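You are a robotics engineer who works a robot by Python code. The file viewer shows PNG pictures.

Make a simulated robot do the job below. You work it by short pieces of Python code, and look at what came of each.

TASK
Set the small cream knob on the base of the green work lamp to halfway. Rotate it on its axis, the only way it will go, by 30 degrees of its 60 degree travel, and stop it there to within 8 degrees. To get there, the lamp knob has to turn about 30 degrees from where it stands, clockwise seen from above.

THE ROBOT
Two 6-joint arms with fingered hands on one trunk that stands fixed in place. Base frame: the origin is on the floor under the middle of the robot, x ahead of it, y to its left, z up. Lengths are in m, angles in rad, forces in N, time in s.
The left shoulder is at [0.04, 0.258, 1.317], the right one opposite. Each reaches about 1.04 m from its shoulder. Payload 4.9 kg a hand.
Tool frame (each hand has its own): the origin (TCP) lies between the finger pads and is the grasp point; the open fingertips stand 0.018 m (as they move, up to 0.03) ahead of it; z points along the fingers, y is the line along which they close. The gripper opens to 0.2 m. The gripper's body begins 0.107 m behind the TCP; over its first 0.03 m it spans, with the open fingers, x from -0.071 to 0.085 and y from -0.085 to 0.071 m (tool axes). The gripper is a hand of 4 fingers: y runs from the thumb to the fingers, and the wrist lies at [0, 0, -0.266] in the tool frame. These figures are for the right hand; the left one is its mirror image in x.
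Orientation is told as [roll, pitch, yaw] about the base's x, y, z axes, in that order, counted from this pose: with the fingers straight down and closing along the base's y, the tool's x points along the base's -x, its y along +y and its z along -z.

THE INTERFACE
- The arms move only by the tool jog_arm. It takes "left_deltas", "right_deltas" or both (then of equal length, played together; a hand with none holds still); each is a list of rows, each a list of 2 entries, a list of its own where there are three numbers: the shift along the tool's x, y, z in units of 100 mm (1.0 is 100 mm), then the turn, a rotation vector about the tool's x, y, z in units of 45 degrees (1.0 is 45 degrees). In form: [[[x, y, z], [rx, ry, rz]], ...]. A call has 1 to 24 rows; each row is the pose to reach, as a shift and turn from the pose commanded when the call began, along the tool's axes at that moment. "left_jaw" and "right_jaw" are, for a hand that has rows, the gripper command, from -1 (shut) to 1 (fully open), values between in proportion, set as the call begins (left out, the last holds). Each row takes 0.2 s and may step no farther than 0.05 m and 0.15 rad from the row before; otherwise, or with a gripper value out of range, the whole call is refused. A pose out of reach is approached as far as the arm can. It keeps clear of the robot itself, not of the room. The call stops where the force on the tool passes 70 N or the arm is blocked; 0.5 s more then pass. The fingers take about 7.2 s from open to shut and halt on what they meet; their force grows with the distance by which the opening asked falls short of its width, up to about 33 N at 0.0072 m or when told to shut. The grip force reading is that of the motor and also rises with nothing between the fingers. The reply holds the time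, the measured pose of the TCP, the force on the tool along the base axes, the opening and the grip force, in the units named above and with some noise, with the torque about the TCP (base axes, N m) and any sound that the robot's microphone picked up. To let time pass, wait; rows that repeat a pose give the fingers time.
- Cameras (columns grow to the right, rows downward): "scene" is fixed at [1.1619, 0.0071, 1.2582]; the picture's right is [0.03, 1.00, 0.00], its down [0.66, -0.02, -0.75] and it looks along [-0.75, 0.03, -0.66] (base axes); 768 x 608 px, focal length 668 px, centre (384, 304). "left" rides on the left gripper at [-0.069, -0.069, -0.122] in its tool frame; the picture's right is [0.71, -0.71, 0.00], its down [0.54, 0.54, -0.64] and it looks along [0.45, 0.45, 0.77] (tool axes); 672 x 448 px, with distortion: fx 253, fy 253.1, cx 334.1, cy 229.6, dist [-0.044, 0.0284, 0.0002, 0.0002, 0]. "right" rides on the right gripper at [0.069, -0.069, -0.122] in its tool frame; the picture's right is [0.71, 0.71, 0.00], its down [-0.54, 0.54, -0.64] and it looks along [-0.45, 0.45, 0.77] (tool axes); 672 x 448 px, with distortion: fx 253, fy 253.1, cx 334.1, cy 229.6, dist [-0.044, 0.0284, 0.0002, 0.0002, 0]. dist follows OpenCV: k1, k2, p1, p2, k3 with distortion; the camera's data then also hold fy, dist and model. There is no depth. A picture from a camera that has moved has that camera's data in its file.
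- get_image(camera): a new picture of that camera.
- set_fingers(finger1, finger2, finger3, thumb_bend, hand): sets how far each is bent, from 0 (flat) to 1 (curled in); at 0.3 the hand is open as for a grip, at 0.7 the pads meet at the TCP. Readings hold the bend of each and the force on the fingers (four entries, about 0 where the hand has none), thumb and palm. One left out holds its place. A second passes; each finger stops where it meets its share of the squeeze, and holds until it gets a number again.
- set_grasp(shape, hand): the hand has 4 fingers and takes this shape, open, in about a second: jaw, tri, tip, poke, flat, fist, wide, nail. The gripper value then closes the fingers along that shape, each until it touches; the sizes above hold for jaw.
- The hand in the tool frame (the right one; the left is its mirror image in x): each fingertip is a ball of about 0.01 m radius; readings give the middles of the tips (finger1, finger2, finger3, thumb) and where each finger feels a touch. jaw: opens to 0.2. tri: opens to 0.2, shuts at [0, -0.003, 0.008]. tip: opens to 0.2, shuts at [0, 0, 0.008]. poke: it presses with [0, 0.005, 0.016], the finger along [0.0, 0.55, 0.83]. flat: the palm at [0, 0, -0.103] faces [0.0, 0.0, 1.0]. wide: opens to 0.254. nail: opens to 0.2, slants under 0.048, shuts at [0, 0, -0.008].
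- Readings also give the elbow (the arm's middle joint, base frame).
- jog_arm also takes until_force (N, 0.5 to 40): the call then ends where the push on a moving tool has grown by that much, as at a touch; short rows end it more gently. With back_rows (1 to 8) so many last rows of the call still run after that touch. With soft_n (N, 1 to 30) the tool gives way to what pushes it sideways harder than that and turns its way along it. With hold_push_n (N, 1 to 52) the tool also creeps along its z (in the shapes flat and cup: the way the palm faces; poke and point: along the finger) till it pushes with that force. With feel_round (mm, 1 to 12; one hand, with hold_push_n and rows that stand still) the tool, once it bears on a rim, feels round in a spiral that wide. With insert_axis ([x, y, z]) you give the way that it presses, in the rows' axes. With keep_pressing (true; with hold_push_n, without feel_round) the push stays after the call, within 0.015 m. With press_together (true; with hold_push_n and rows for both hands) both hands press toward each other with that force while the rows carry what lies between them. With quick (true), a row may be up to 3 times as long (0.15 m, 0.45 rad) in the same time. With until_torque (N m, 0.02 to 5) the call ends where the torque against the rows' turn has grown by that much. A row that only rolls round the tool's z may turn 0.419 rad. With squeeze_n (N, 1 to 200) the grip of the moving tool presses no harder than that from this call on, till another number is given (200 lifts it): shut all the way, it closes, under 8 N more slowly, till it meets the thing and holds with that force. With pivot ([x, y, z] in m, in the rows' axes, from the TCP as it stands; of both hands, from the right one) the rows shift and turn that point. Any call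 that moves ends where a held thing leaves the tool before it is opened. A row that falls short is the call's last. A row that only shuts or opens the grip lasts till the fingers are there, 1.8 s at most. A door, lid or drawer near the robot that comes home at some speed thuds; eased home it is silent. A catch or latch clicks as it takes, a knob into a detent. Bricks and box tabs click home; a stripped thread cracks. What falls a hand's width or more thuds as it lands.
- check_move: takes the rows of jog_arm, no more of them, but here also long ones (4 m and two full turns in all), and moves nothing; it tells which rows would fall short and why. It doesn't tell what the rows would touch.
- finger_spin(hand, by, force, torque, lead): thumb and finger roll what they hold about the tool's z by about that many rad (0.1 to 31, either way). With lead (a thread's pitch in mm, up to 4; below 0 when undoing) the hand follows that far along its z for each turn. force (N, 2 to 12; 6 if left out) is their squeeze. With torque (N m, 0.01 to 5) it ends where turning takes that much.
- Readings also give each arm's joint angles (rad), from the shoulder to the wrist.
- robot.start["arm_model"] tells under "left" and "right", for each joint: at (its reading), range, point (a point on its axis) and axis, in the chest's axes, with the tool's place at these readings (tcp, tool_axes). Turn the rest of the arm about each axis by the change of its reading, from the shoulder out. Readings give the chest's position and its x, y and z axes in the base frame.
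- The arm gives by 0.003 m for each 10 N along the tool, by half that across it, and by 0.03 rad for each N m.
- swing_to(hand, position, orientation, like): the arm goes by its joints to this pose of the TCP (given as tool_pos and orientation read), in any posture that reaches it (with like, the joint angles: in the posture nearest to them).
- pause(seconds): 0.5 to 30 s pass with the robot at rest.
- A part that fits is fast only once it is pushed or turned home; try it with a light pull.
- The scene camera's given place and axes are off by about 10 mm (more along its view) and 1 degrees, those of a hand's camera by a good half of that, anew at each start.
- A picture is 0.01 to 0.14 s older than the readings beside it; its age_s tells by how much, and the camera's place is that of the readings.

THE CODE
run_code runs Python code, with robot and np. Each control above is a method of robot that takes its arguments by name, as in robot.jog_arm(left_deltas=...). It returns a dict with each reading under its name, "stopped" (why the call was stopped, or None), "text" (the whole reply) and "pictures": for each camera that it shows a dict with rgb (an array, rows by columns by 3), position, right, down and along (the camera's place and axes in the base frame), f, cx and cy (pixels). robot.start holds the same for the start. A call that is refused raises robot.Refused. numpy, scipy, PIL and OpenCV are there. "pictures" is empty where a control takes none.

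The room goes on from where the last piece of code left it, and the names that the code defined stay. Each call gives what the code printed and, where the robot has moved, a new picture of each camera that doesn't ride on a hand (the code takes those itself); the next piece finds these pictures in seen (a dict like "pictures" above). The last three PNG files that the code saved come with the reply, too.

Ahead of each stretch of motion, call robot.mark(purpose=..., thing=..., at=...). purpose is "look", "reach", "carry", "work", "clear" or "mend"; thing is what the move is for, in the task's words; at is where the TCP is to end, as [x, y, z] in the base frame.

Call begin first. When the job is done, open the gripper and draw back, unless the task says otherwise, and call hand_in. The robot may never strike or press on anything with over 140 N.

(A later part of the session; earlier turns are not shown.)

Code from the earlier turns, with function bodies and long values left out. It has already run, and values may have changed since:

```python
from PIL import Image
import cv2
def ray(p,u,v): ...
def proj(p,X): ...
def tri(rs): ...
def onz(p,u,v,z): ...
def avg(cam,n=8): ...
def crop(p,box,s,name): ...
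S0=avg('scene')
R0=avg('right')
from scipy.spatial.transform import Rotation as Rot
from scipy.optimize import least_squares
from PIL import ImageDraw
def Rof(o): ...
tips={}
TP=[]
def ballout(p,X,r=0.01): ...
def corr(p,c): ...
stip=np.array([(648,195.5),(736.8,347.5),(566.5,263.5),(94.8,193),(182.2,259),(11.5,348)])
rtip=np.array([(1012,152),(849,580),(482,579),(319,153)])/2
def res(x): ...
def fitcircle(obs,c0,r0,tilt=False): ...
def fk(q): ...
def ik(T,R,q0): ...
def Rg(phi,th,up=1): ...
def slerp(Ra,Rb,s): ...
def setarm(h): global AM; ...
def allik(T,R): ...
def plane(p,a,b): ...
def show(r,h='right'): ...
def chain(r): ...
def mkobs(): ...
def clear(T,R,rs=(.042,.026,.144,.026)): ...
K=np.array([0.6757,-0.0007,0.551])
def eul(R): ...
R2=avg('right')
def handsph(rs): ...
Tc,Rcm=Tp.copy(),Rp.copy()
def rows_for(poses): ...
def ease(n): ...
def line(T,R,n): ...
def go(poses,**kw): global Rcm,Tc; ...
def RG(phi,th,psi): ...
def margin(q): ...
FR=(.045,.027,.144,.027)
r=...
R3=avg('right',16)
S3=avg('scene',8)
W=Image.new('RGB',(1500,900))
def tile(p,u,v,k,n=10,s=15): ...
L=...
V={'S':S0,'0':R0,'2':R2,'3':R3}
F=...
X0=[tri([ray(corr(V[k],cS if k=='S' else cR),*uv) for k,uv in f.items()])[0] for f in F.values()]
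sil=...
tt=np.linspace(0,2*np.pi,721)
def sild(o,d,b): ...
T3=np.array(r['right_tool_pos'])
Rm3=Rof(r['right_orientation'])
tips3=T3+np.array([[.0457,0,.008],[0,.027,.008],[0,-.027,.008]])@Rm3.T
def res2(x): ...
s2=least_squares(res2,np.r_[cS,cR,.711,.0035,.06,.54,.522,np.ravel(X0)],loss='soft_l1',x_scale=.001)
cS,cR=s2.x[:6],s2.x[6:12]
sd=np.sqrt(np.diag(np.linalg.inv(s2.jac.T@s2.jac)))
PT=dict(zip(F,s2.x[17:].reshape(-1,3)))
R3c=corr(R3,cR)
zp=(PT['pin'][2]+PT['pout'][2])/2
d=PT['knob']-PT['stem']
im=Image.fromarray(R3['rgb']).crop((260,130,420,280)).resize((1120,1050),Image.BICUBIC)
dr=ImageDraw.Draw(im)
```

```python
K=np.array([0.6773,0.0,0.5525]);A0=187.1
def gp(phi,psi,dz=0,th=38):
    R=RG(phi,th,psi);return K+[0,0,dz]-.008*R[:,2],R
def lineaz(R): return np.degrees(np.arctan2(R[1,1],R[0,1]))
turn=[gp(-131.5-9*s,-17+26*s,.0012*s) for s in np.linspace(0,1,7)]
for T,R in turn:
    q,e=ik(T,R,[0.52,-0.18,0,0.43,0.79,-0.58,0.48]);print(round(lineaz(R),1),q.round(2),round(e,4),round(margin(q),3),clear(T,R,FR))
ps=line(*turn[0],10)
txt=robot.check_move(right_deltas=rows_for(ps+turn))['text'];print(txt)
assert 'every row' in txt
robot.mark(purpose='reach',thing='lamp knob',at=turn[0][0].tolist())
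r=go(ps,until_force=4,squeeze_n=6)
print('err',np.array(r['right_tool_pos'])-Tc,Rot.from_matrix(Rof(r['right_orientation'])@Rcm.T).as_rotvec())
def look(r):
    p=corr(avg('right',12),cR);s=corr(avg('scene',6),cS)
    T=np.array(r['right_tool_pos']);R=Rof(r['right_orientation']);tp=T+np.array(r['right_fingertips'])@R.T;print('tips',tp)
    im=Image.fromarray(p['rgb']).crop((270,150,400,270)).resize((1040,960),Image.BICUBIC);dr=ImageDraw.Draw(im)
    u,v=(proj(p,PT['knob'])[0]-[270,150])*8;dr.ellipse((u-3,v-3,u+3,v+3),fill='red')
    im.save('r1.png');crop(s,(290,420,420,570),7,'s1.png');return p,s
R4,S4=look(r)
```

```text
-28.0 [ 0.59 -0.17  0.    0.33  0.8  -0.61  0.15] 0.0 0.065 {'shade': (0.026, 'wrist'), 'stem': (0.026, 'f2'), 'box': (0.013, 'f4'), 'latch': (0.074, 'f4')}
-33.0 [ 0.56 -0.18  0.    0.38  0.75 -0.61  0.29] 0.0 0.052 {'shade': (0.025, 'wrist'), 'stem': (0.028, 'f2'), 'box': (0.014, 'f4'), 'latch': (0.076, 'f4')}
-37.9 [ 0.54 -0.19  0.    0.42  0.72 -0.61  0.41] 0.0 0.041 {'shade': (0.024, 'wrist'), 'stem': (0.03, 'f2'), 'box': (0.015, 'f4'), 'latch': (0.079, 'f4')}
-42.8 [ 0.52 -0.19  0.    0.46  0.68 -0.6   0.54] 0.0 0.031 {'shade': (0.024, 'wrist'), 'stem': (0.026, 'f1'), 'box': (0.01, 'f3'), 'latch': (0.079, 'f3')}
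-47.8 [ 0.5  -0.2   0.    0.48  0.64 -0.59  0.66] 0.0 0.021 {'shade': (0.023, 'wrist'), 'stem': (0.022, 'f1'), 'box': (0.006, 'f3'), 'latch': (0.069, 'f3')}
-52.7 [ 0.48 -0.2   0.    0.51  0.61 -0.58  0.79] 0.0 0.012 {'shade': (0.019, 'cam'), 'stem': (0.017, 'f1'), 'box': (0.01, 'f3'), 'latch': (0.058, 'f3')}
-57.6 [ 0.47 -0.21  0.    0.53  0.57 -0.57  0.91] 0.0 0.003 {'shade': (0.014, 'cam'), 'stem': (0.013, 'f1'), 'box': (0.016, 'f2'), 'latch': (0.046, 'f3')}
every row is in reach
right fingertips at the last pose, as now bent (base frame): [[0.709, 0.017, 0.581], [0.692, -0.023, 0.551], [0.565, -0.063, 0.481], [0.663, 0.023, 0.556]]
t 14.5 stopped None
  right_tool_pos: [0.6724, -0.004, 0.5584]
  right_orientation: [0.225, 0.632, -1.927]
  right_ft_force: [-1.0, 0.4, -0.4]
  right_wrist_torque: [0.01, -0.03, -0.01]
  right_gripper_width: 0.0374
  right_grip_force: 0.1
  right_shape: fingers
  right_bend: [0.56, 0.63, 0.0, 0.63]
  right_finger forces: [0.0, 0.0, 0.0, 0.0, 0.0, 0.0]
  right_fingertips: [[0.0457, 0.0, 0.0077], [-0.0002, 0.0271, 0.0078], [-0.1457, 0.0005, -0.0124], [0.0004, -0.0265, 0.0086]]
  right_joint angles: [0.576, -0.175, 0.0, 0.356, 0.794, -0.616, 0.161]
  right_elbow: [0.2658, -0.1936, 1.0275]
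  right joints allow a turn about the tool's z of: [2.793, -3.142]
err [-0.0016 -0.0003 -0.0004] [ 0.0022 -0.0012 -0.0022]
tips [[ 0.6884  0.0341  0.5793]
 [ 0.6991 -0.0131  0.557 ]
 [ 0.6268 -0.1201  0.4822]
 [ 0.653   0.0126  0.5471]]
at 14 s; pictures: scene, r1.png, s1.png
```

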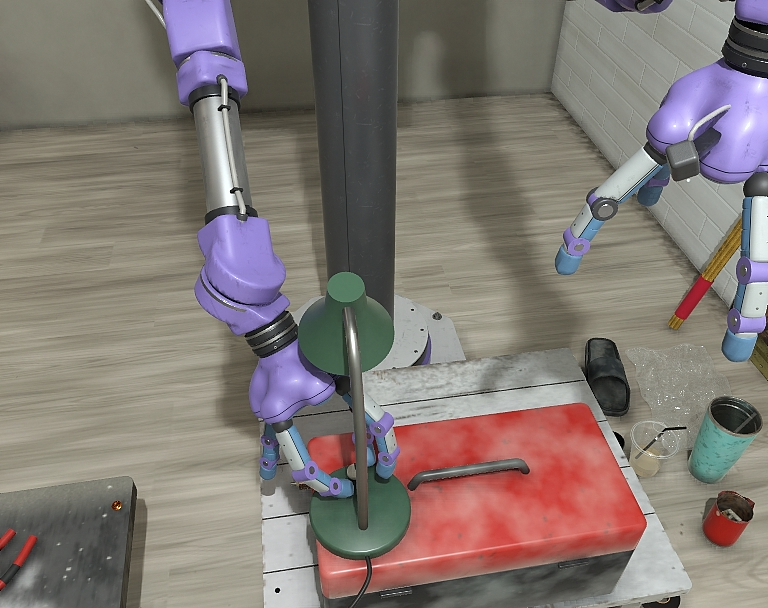

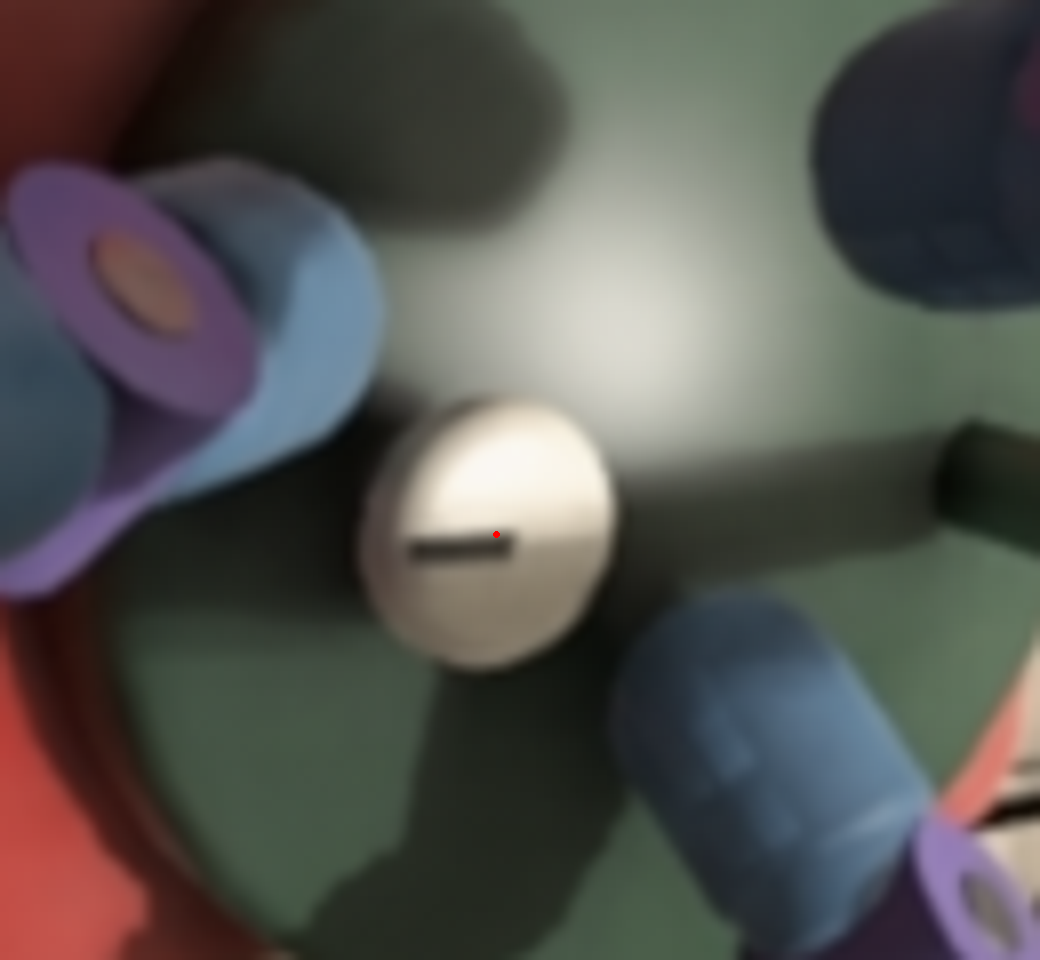

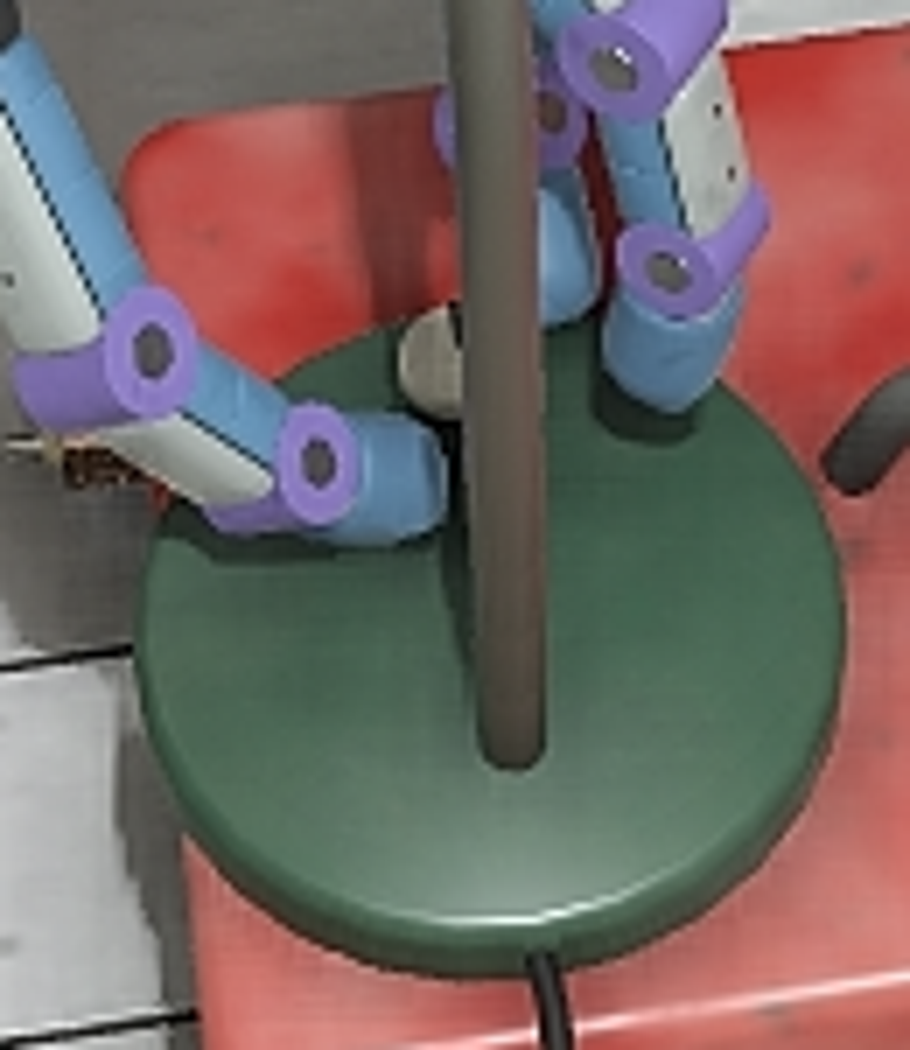

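```python
robot.mark(purpose='work',thing='lamp knob',at=turn[-1][0].tolist())
r=robot.set_fingers(finger2=0.7,thumb_bend=0.7,hand='right');show(r)
R5,S5=look(r)
def topview(p,z=0.5561,c=None,half=0.016,n=640):
    c=PT['knob'] if c is None else c
    g=np.linspace(-half,half,n);X,Y=np.meshgrid(g,-g)
    uv=proj(p,np.c_[X.ravel()+c[0],Y.ravel()+c[1],np.full(n*n,z)]).reshape(n,n,2).astype(np.float32)-0.5
    return cv2.remap(p['rgb'],uv[...,0],uv[...,1],cv2.INTER_CUBIC)
def pointer(p):
    from scipy import ndimage as ni
    im=topview(p,n=320);g=np.log(im.astype(float).mean(2)+10)
    bh=ni.grey_closing(g,footprint=np.hypot(*np.mgrid[-22:23,-22:23])<=22)-g
    yy,xx=np.mgrid[:320,:320];bh[np.hypot(xx-160,yy-160)>120]=0
    lab,n=ni.label(bh>0.4*bh.max());m=lab==lab.ravel()[bh.argmax()]
    P=np.c_[xx[m]-160,160-yy[m]].astype(float);c=P.mean(0);w,v=np.linalg.eigh(np.cov(P.T));d=v[:,1]*np.sign(v[:,1]@c)
    return round(np.degrees(np.arctan2(d[1],d[0]))%360,1),(c*0.1).round(2),np.sqrt(w).round(1)
for p in [R3c,R4,R5]: print(pointer(p))
```

```text
t 15.8 stopped None
  right_tool_pos: [0.6724, -0.0037, 0.5587]
  right_orientation: [0.223, 0.632, -1.927]
  right_ft_force: [-2.0, 0.0, -0.7]
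  right_mean force: [-0.71, 0.17, 0.42]
  right_wrist_torque: [0.04, 0.0, -0.03]
  right_gripper_width: 0.0334
  right_grip_force: 0.9
  right_shape: fingers
  right_bend: [0.56, 0.66, 0.0, 0.67]
  right_finger forces: [0.1, 0.2, 0.0, 0.0, 2.0, 0.0]
  right_fingertips: [[0.0457, 0.0, 0.0077], [-0.0009, 0.0202, 0.0083], [-0.1457, 0.0005, -0.0124], [0.0, -0.0178, 0.009]]
  right_touch: [-, -, -, [-0.001, -0.0128, 0.0098]]
  right_joint angles: [0.576, -0.175, 0.0, 0.354, 0.794, -0.618, 0.162]
  right_elbow: [0.2671, -0.1929, 1.0259]
tips [[ 0.6884  0.0344  0.5796]
 [ 0.6931 -0.0099  0.5552]
 [ 0.6268 -0.1198  0.4825]
 [ 0.6606  0.0087  0.5484]]
(np.float64(185.8), array([-4.9 , -0.85]), array([ 4. , 26.1]))
(np.float64(186.1), array([-5.73, -0.72]), array([ 4.6, 25.3]))
(np.float64(186.0), array([-4.31, -0.96]), array([ 4.3, 26.7]))
at 16 s; pictures: scene, r1.png, s1.png
```

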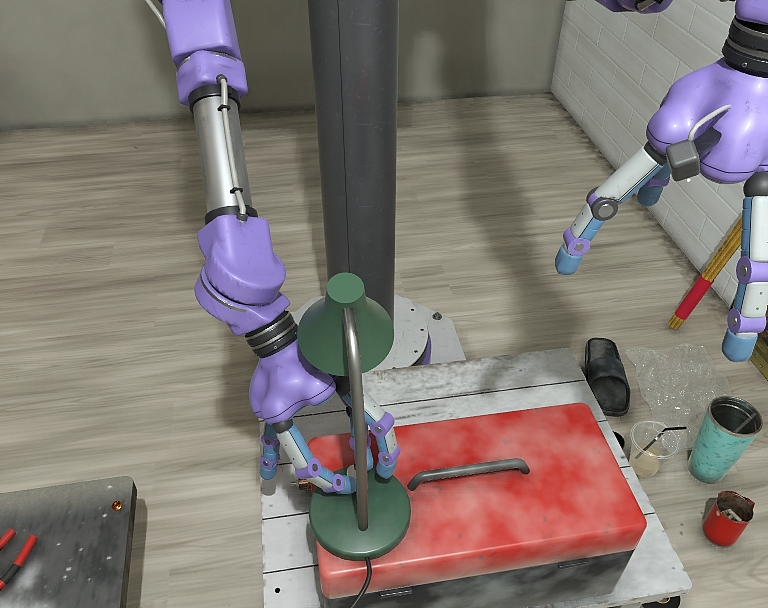

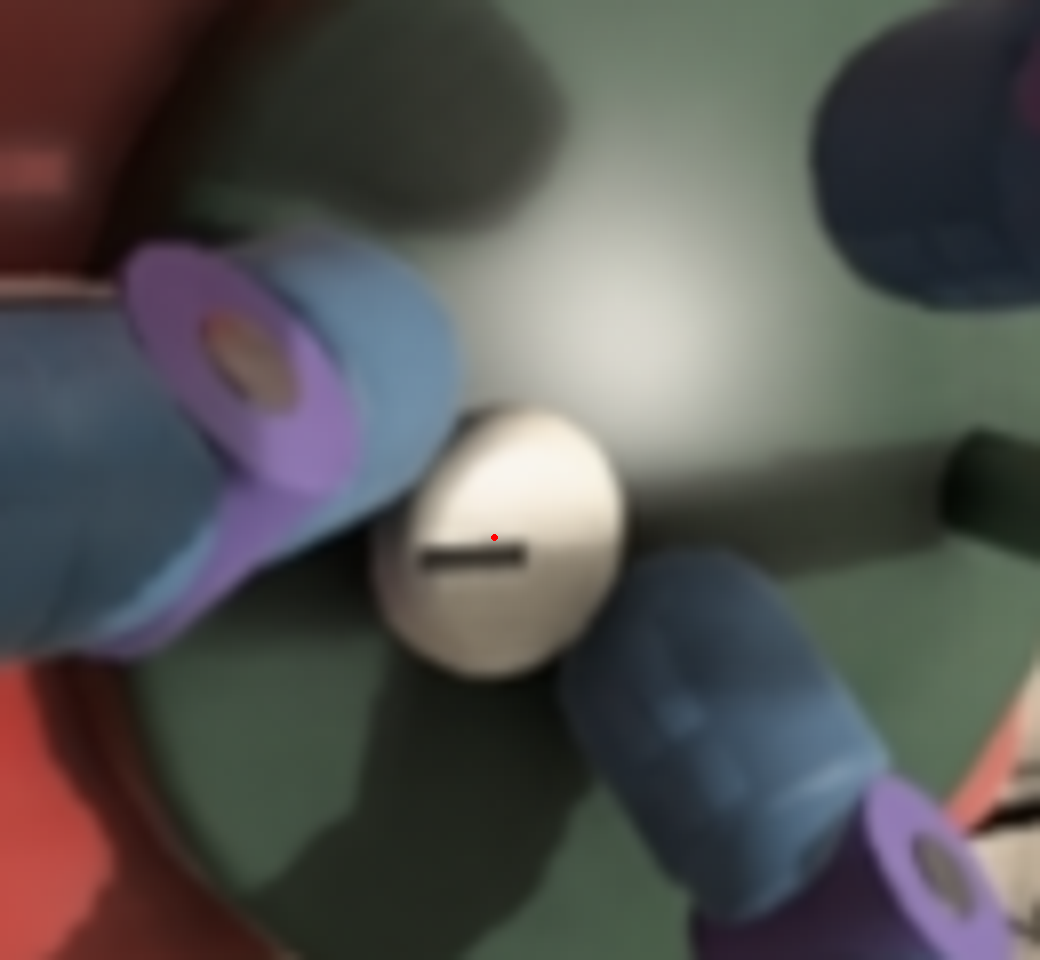

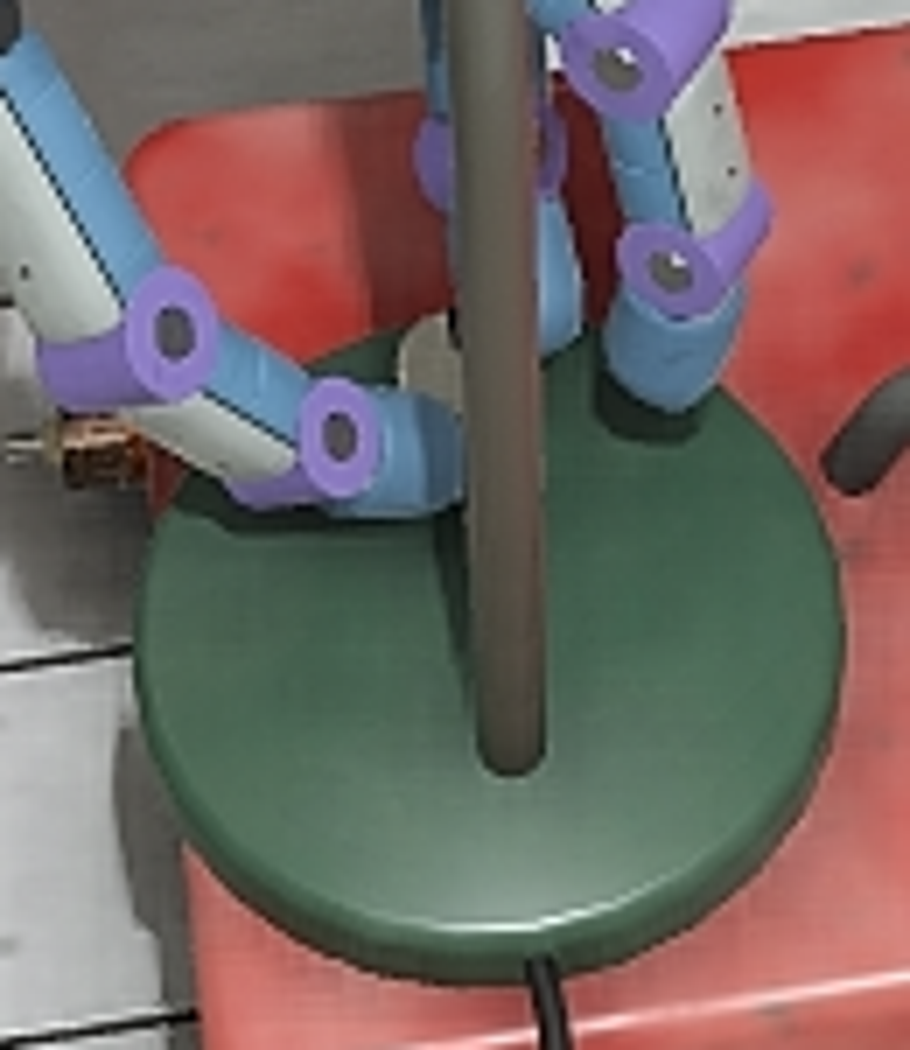

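```python
r=robot.pause(seconds=0.8);show(r)
R5,S5=look(r);print(pointer(R5))
```

```text
t 16.6 stopped None
  right_tool_pos: [0.6738, -0.0033, 0.5588]
  right_orientation: [0.226, 0.632, -1.927]
  right_ft_force: [-2.7, 0.0, 1.3]
  right_mean force: [-1.94, 0.23, 1.37]
  right_wrist_torque: [-0.02, 0.0, -0.04]
  right_gripper_width: 0.0334
  right_grip_force: 3.3
  right_shape: fingers
  right_bend: [0.56, 0.66, 0.0, 0.68]
  right_finger forces: [0.1, 2.3, 0.0, 0.1, 4.0, 0.0]
  right_fingertips: [[0.0457, 0.0, 0.0077], [-0.0003, 0.0189, 0.0088], [-0.1457, 0.0005, -0.0124], [0.0, -0.0178, 0.009]]
  right_touch: [-, [-0.0041, 0.0142, 0.0154], -, [-0.0004, -0.0129, 0.0106]]
  right_joint angles: [0.574, -0.175, 0.0, 0.358, 0.792, -0.618, 0.164]
  right_elbow: [0.2653, -0.1931, 1.0249]
tips [[ 0.6898  0.0348  0.5797]
 [ 0.6937 -0.0082  0.5551]
 [ 0.6281 -0.1194  0.4826]
 [ 0.6621  0.0091  0.5485]]
(np.float64(186.8), array([-3.3 , -2.07]), array([ 4.4, 26.4]))
at 17 s; pictures: scene, r1.png, s1.png
```

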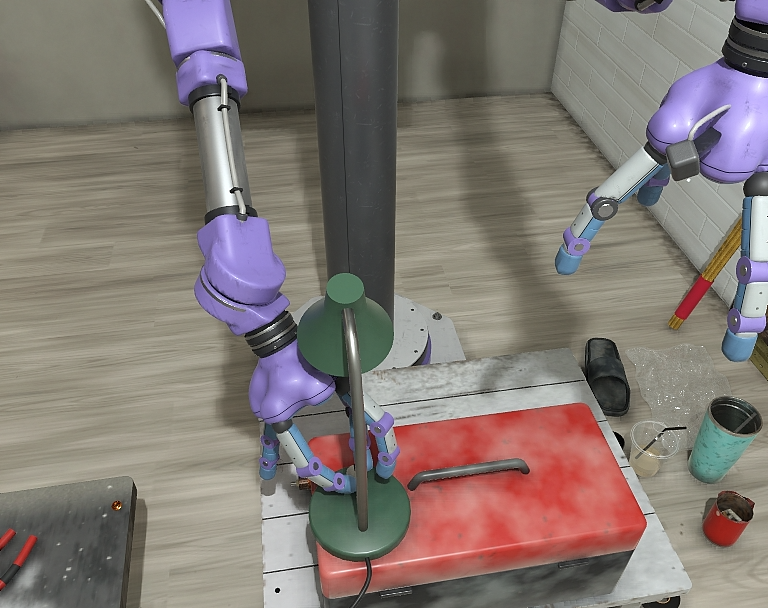

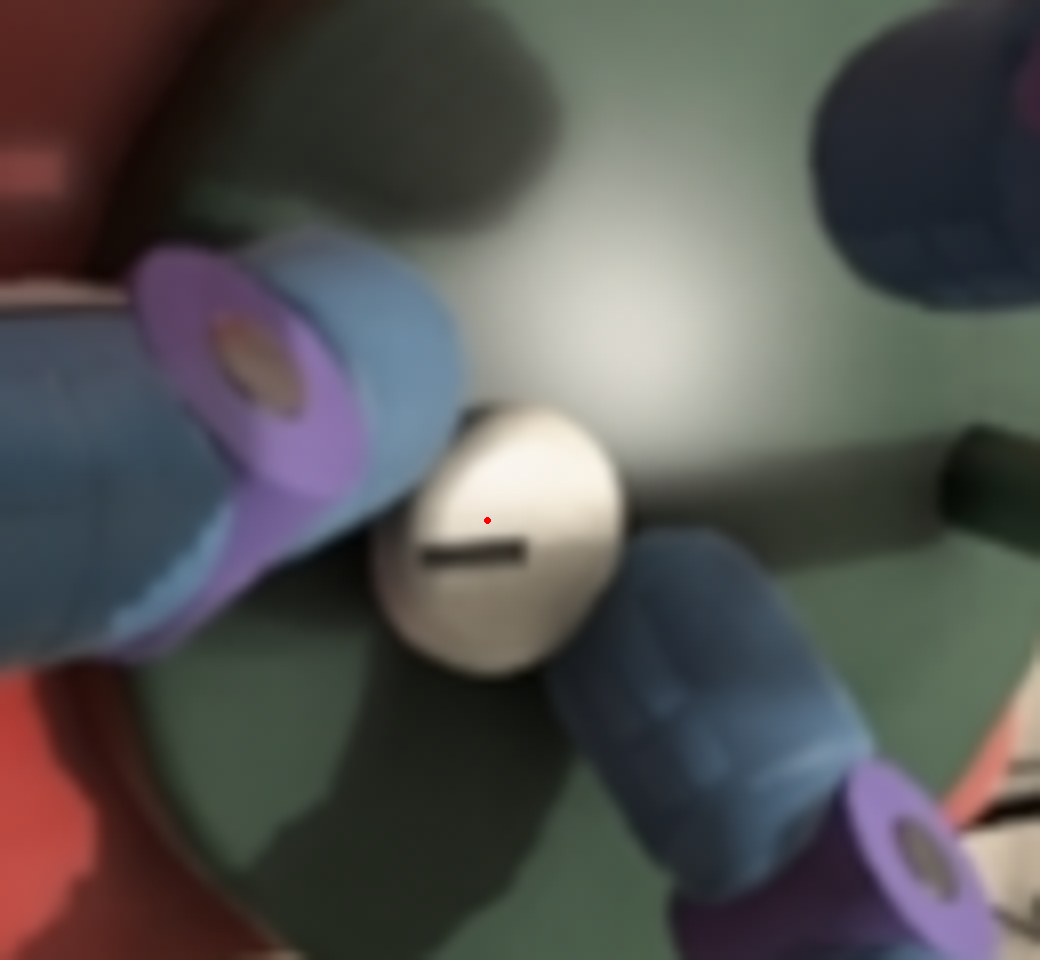

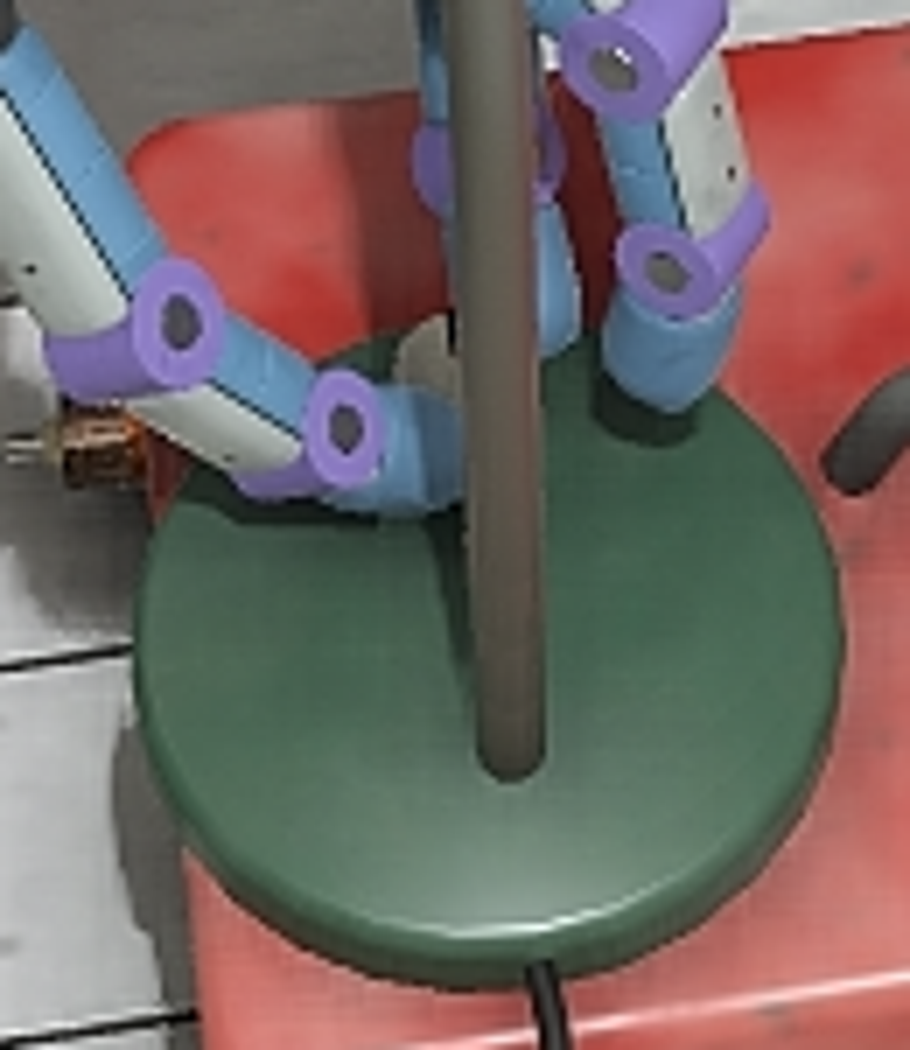

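```python
Pk=np.array([0.6787,-0.001,0.5522]);pl=Rcm.T@(Pk-Tc);print(pl)
def tp(s):
    R=RG(-131.5-9*min(s,1),38,-17+26*s);return Pk-R@pl,R
r=go([tp(s) for s in 0.55*ease(8)],until_force=6)
R6,S6=look(r);print(pointer(R6),lineaz(Rof(r['right_orientation'])))
```

```text
[-0.0005  0.0016  0.0083]
t 18.7 stopped None
  right_tool_pos: [0.6748, -0.002, 0.5603]
  right_orientation: [0.035, 0.663, -2.323]
  right_ft_force: [-1.8, -0.2, 2.1]
  right_wrist_torque: [0.0, -0.07, 0.03]
  right_gripper_width: 0.0334
  right_grip_force: 3.1
  right_shape: fingers
  right_bend: [0.56, 0.66, 0.0, 0.69]
  right_finger forces: [0.0, 3.7, 0.0, 0.1, 2.6, 0.1]
  right_fingertips: [[0.0457, 0.0, 0.0077], [0.0022, 0.0193, 0.0093], [-0.1457, 0.0005, -0.0124], [0.0004, -0.0182, 0.0107]]
  right_touch: [-, [-0.0022, 0.015, 0.0154], -, [0.0004, -0.0096, 0.01]]
  right_joint angles: [0.517, -0.192, 0.0, 0.457, 0.674, -0.597, 0.572]
  right_elbow: [0.2481, -0.1861, 1.0141]
  right joints allow a turn about the tool's z of: [2.443, -3.491]
tips [[ 0.7028  0.0276  0.5824]
 [ 0.6939 -0.0103  0.5549]
 [ 0.5912 -0.0915  0.4804]
 [ 0.6668  0.0155  0.5516]]
(np.float64(174.9), array([-3.49,  0.43]), array([ 4.3, 25.1])) -44.332671320664765
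at 19 s; pictures: scene, r1.png, s1.png
```

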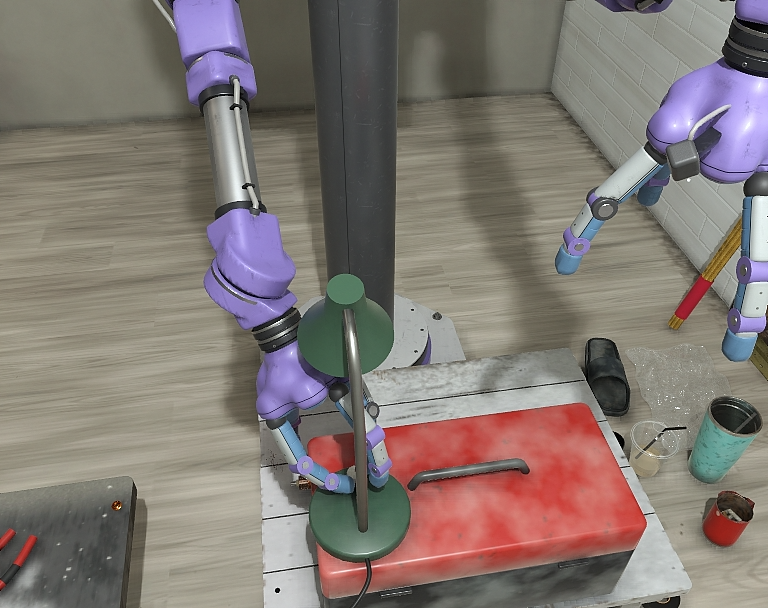

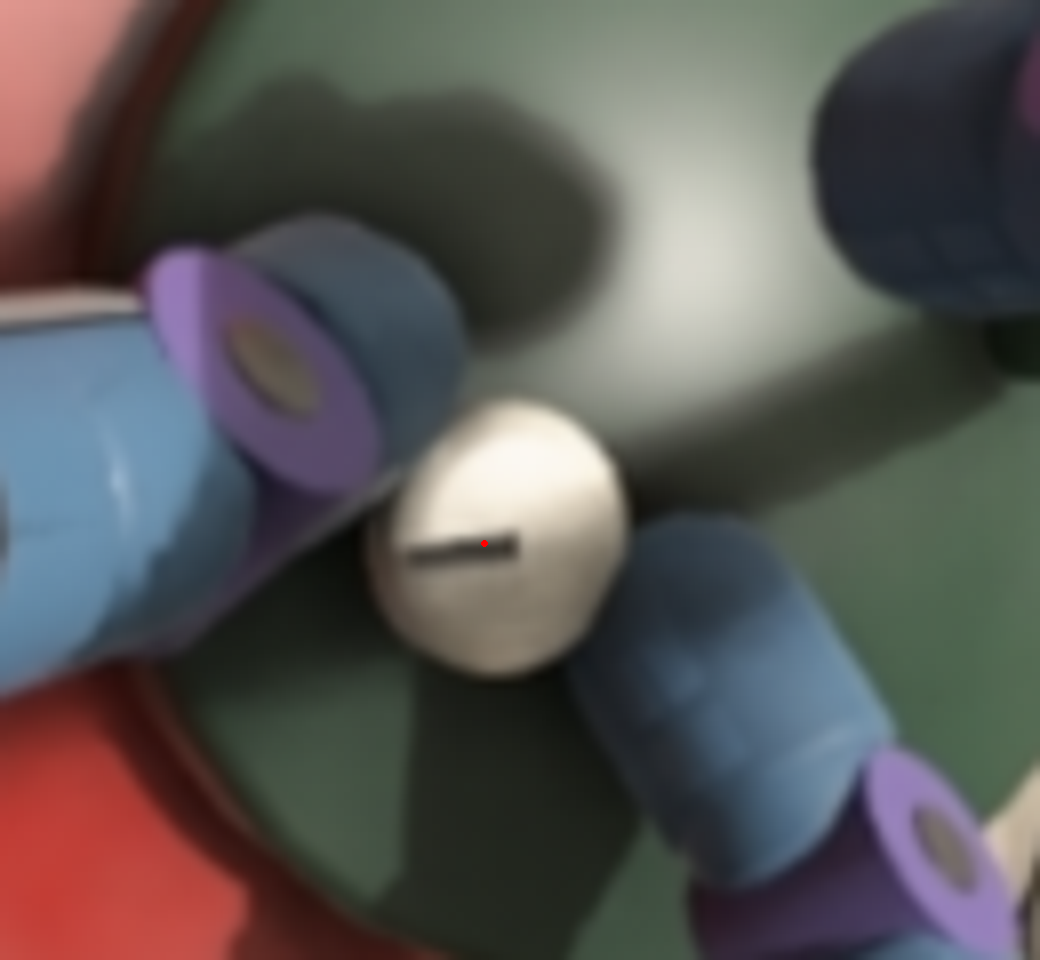

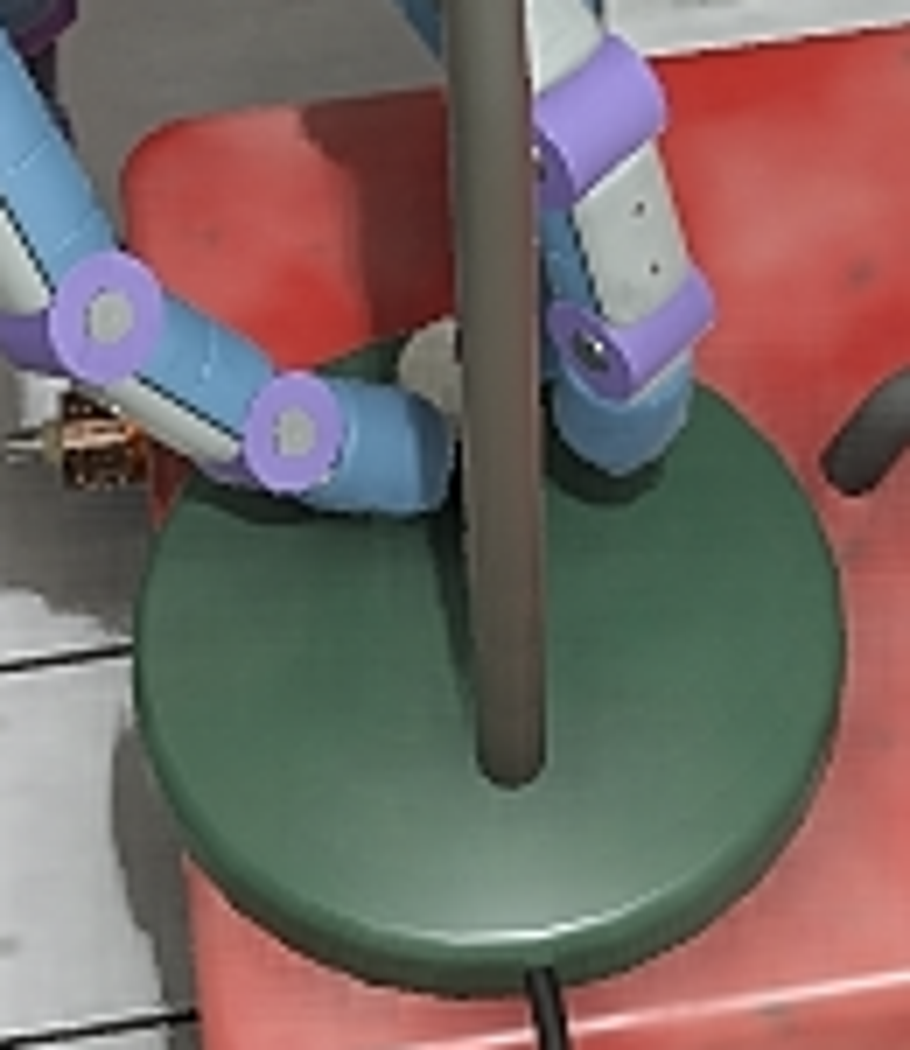

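```python
def tp(s):
    R=RG(np.interp(s,[.55,1,1.3],[-136.45,-140.5,-142]),np.interp(s,[.55,.8,1.3],[38,38,42]),-17+26*s);return Pk-R@pl,R
for s in [.7,.85,1,1.1,1.2,1.3,1.4]:
    T,R=tp(s);q,e=ik(T,R,[0.52,-0.18,0,0.43,0.79,-0.58,0.48]);print(s,round(lineaz(R),1),round(margin(q),3),clear(T,R,FR))
ps=[tp(s) for s in 0.55+0.53*ease(8)]
txt=robot.check_move(right_deltas=rows_for(ps))['text'];print(txt);assert 'every row' in txt
r=go(ps,until_force=6)
R7,S7=look(r);print(pointer(R7),lineaz(Rof(r['right_orientation'])))
```

```text
0.7 -48.7 0.021 {'shade': (0.022, 'wrist'), 'stem': (0.02, 'f1'), 'box': (0.005, 'f3'), 'latch': (0.066, 'f3')}
0.85 -53.2 0.013 {'shade': (0.02, 'cam'), 'stem': (0.017, 'f1'), 'box': (0.009, 'f3'), 'latch': (0.056, 'f3')}
1 -57.5 0.007 {'shade': (0.016, 'cam'), 'stem': (0.013, 'f1'), 'box': (0.013, 'f3'), 'latch': (0.045, 'f3')}
1.1 -59.9 0.006 {'shade': (0.013, 'cam'), 'stem': (0.012, 'f1'), 'box': (0.014, 'f2'), 'latch': (0.037, 'f3')}
1.2 -62.3 0.004 {'shade': (0.011, 'cam'), 'stem': (0.01, 'f1'), 'box': (0.014, 'f2'), 'latch': (0.03, 'f3')}
1.3 -64.6 0.003 {'shade': (0.009, 'cam'), 'stem': (0.009, 'f1'), 'box': (0.013, 'f2'), 'latch': (0.023, 'f3')}
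1.4 -66.7 0.003 {'shade': (0.006, 'cam'), 'stem': (0.008, 'f1'), 'box': (0.012, 'f2'), 'latch': (0.017, 'f3')}
every row is in reach
right fingertips at the last pose, as now bent (base frame): [[0.71, 0.015, 0.581], [0.69, -0.015, 0.551], [0.565, -0.055, 0.476], [0.67, 0.017, 0.553]]
t 20.6 stopped None
  right_tool_pos: [0.6739, -0.0021, 0.5601]
  right_orientation: [-0.162, 0.691, -2.707]
  right_ft_force: [-2.1, 0.4, 5.7]
  right_wrist_torque: [-0.05, -0.12, -0.04]
  right_gripper_width: 0.0326
  right_grip_force: 7.3
  right_shape: fingers
  right_bend: [0.56, 0.66, 0.0, 0.7]
  right_finger forces: [0.1, 9.0, 0.0, 0.0, 5.5, 0.0]
  right_fingertips: [[0.0457, 0.0, 0.0077], [0.0037, 0.0202, 0.0085], [-0.1457, 0.0005, -0.0124], [0.0002, -0.0161, 0.0104]]
  right_touch: [-, [0.0002, 0.0174, 0.0174], -, [-0.0022, -0.0082, 0.0112]]
  right_joint angles: [0.456, -0.202, 0.0, 0.531, 0.648, -0.536, 0.852]
  right_elbow: [0.2274, -0.1815, 1.0034]
  right joints allow a turn about the tool's z of: [2.094, -3.84]
tips [[ 0.7097  0.0159  0.5834]
 [ 0.691  -0.0146  0.5535]
 [ 0.5661 -0.0549  0.4766]
 [ 0.6711  0.016   0.5543]]
(np.float64(167.3), array([-3.07, -0.14]), array([ 4.1, 24.6])) -59.153378449339414
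at 21 s; pictures: scene, r1.png, s1.png
```

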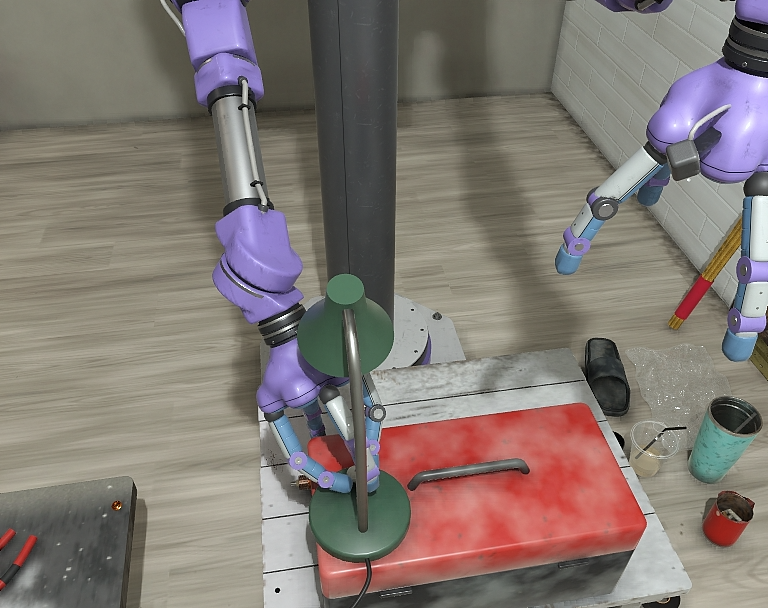

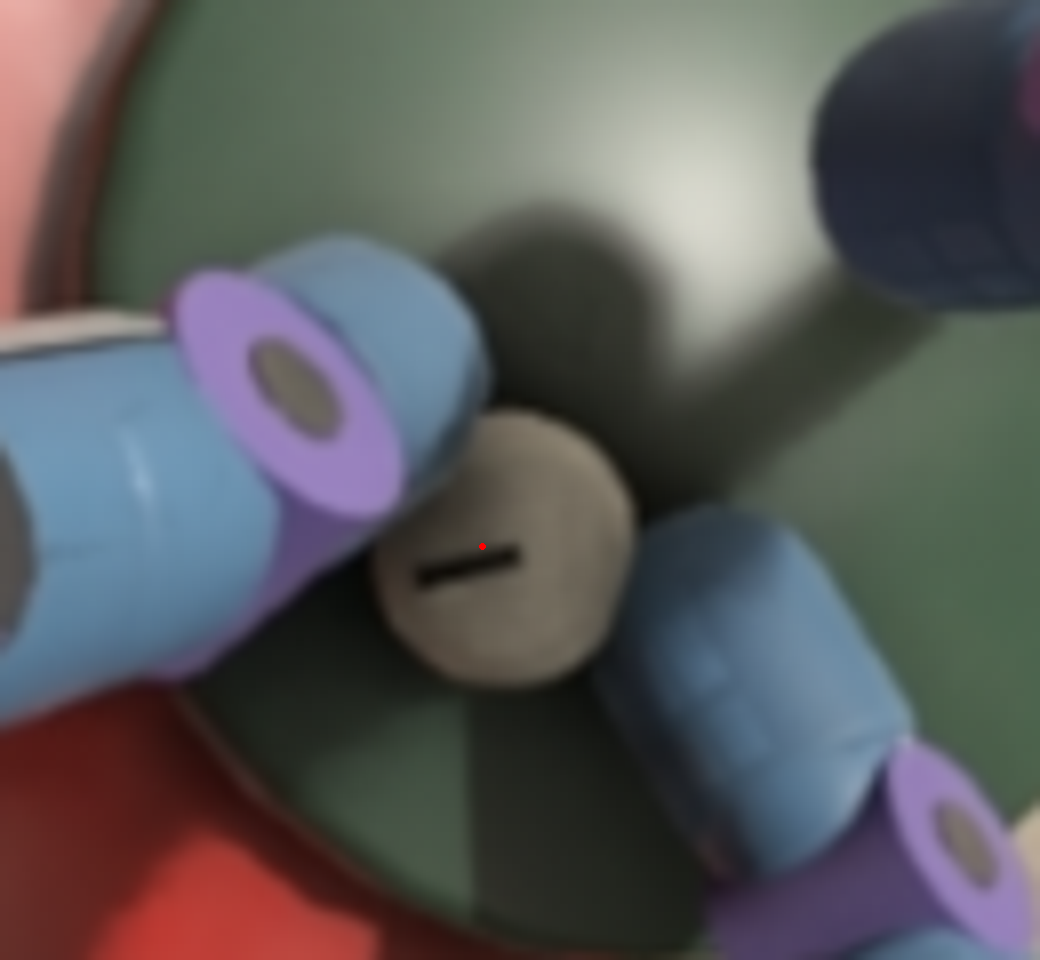

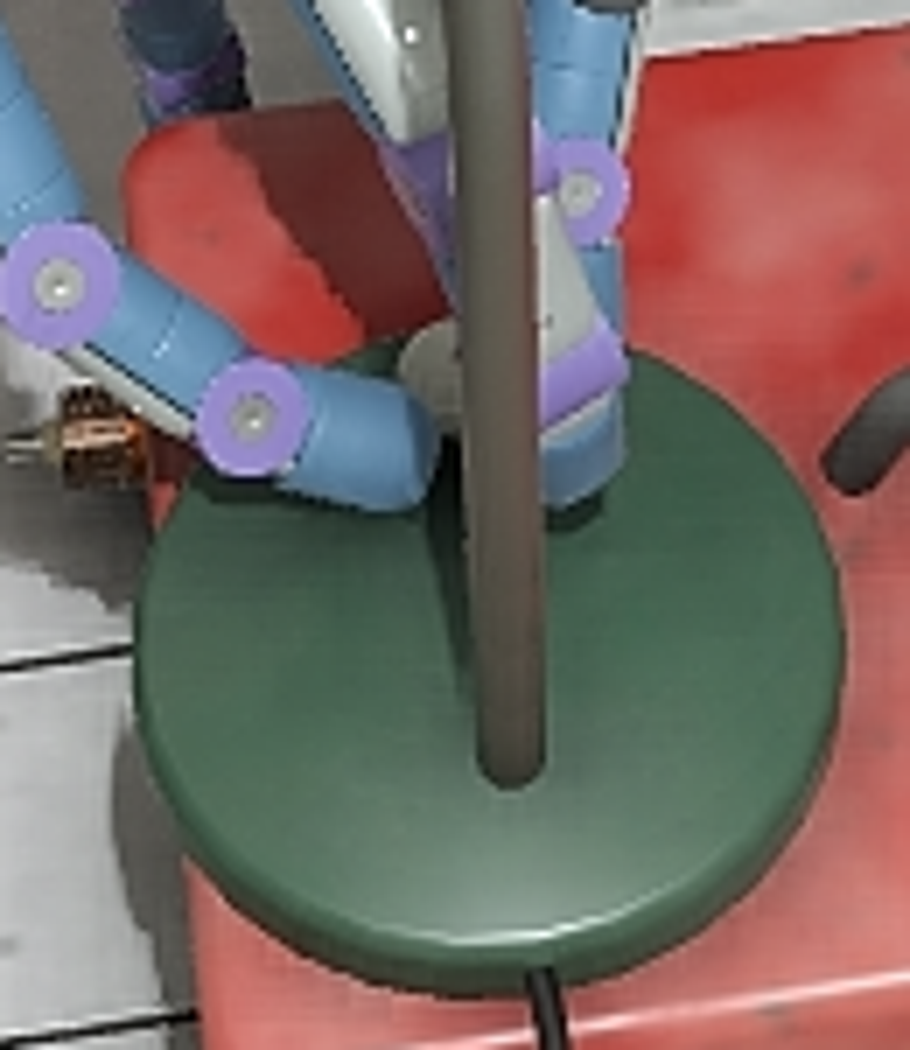

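```python
Pk=np.array([0.6792,-0.0006,0.5526]);pl=np.array([-0.0003,0.001,0.0083])
T_,R_=tp(0.08)
robot.mark(purpose='reach',thing='lamp knob',at=T_.tolist())
r=robot.set_fingers(finger2=0.63,thumb_bend=0.63,hand='right');show(r)
R8,S8=look(r);print(pointer(R8))
ft=np.array(r['right_fingertips'])
assert ft[1,1]>0.025 and ft[3,1]<-0.0245 and max(r['right_finger forces'])<0.5
ps=[tp(s) for s in 1.08-1.0*ease(8)]
txt=robot.check_move(right_deltas=rows_for(ps))['text'];print(txt);assert 'every row' in txt
r=go(ps,until_force=4)
R9,S9=look(r);print(pointer(R9),lineaz(Rof(r['right_orientation'])))
```

```text
t 21.9 stopped None
  right_tool_pos: [0.6737, -0.0027, 0.5607]
  right_orientation: [-0.16, 0.688, -2.705]
  right_ft_force: [0.2, 0.1, 3.6]
  right_mean force: [-0.25, 0.55, 2.71]
  right_wrist_torque: [-0.05, -0.05, -0.02]
  right_gripper_width: 0.0359
  right_grip_force: 1.7
  right_shape: fingers
  right_bend: [0.56, 0.65, 0.0, 0.66]
  right_finger forces: [0.1, 2.9, 0.0, 0.0, 0.0, 0.0]
  right_fingertips: [[0.0457, 0.0, 0.0077], [0.004, 0.0214, 0.0084], [-0.1457, 0.0005, -0.0124], [0.0002, -0.0246, 0.012]]
  right_touch: [-, [-0.0005, 0.019, 0.019], -, -]
  right_joint angles: [0.457, -0.201, 0.0, 0.525, 0.654, -0.538, 0.845]
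  right_elbow: [0.2312, -0.1822, 1.0024]
tips [[ 0.7095  0.0154  0.5838]
 [ 0.6916 -0.0162  0.5542]
 [ 0.5657 -0.0558  0.4776]
 [ 0.6673  0.0232  0.5547]]
(np.float64(25.3), array([-4.84, 10.44]), array([ 2.3, 18.6]))
Traceback (most recent call last):
  File "code28", line 8, in <module>
    assert ft[1,1]>0.025 and ft[3,1]<-0.0245 and max(r['right_finger forces'])<0.5
           ^^^^^^^^^^^^^^^^^^^^^^^^^^^^^^^^^^^^^^^^^^^^^^^^^^^^^^^^^^^^^^^^^^^^^^^
AssertionError
at 22 s; pictures: scene, r1.png, s1.png
```

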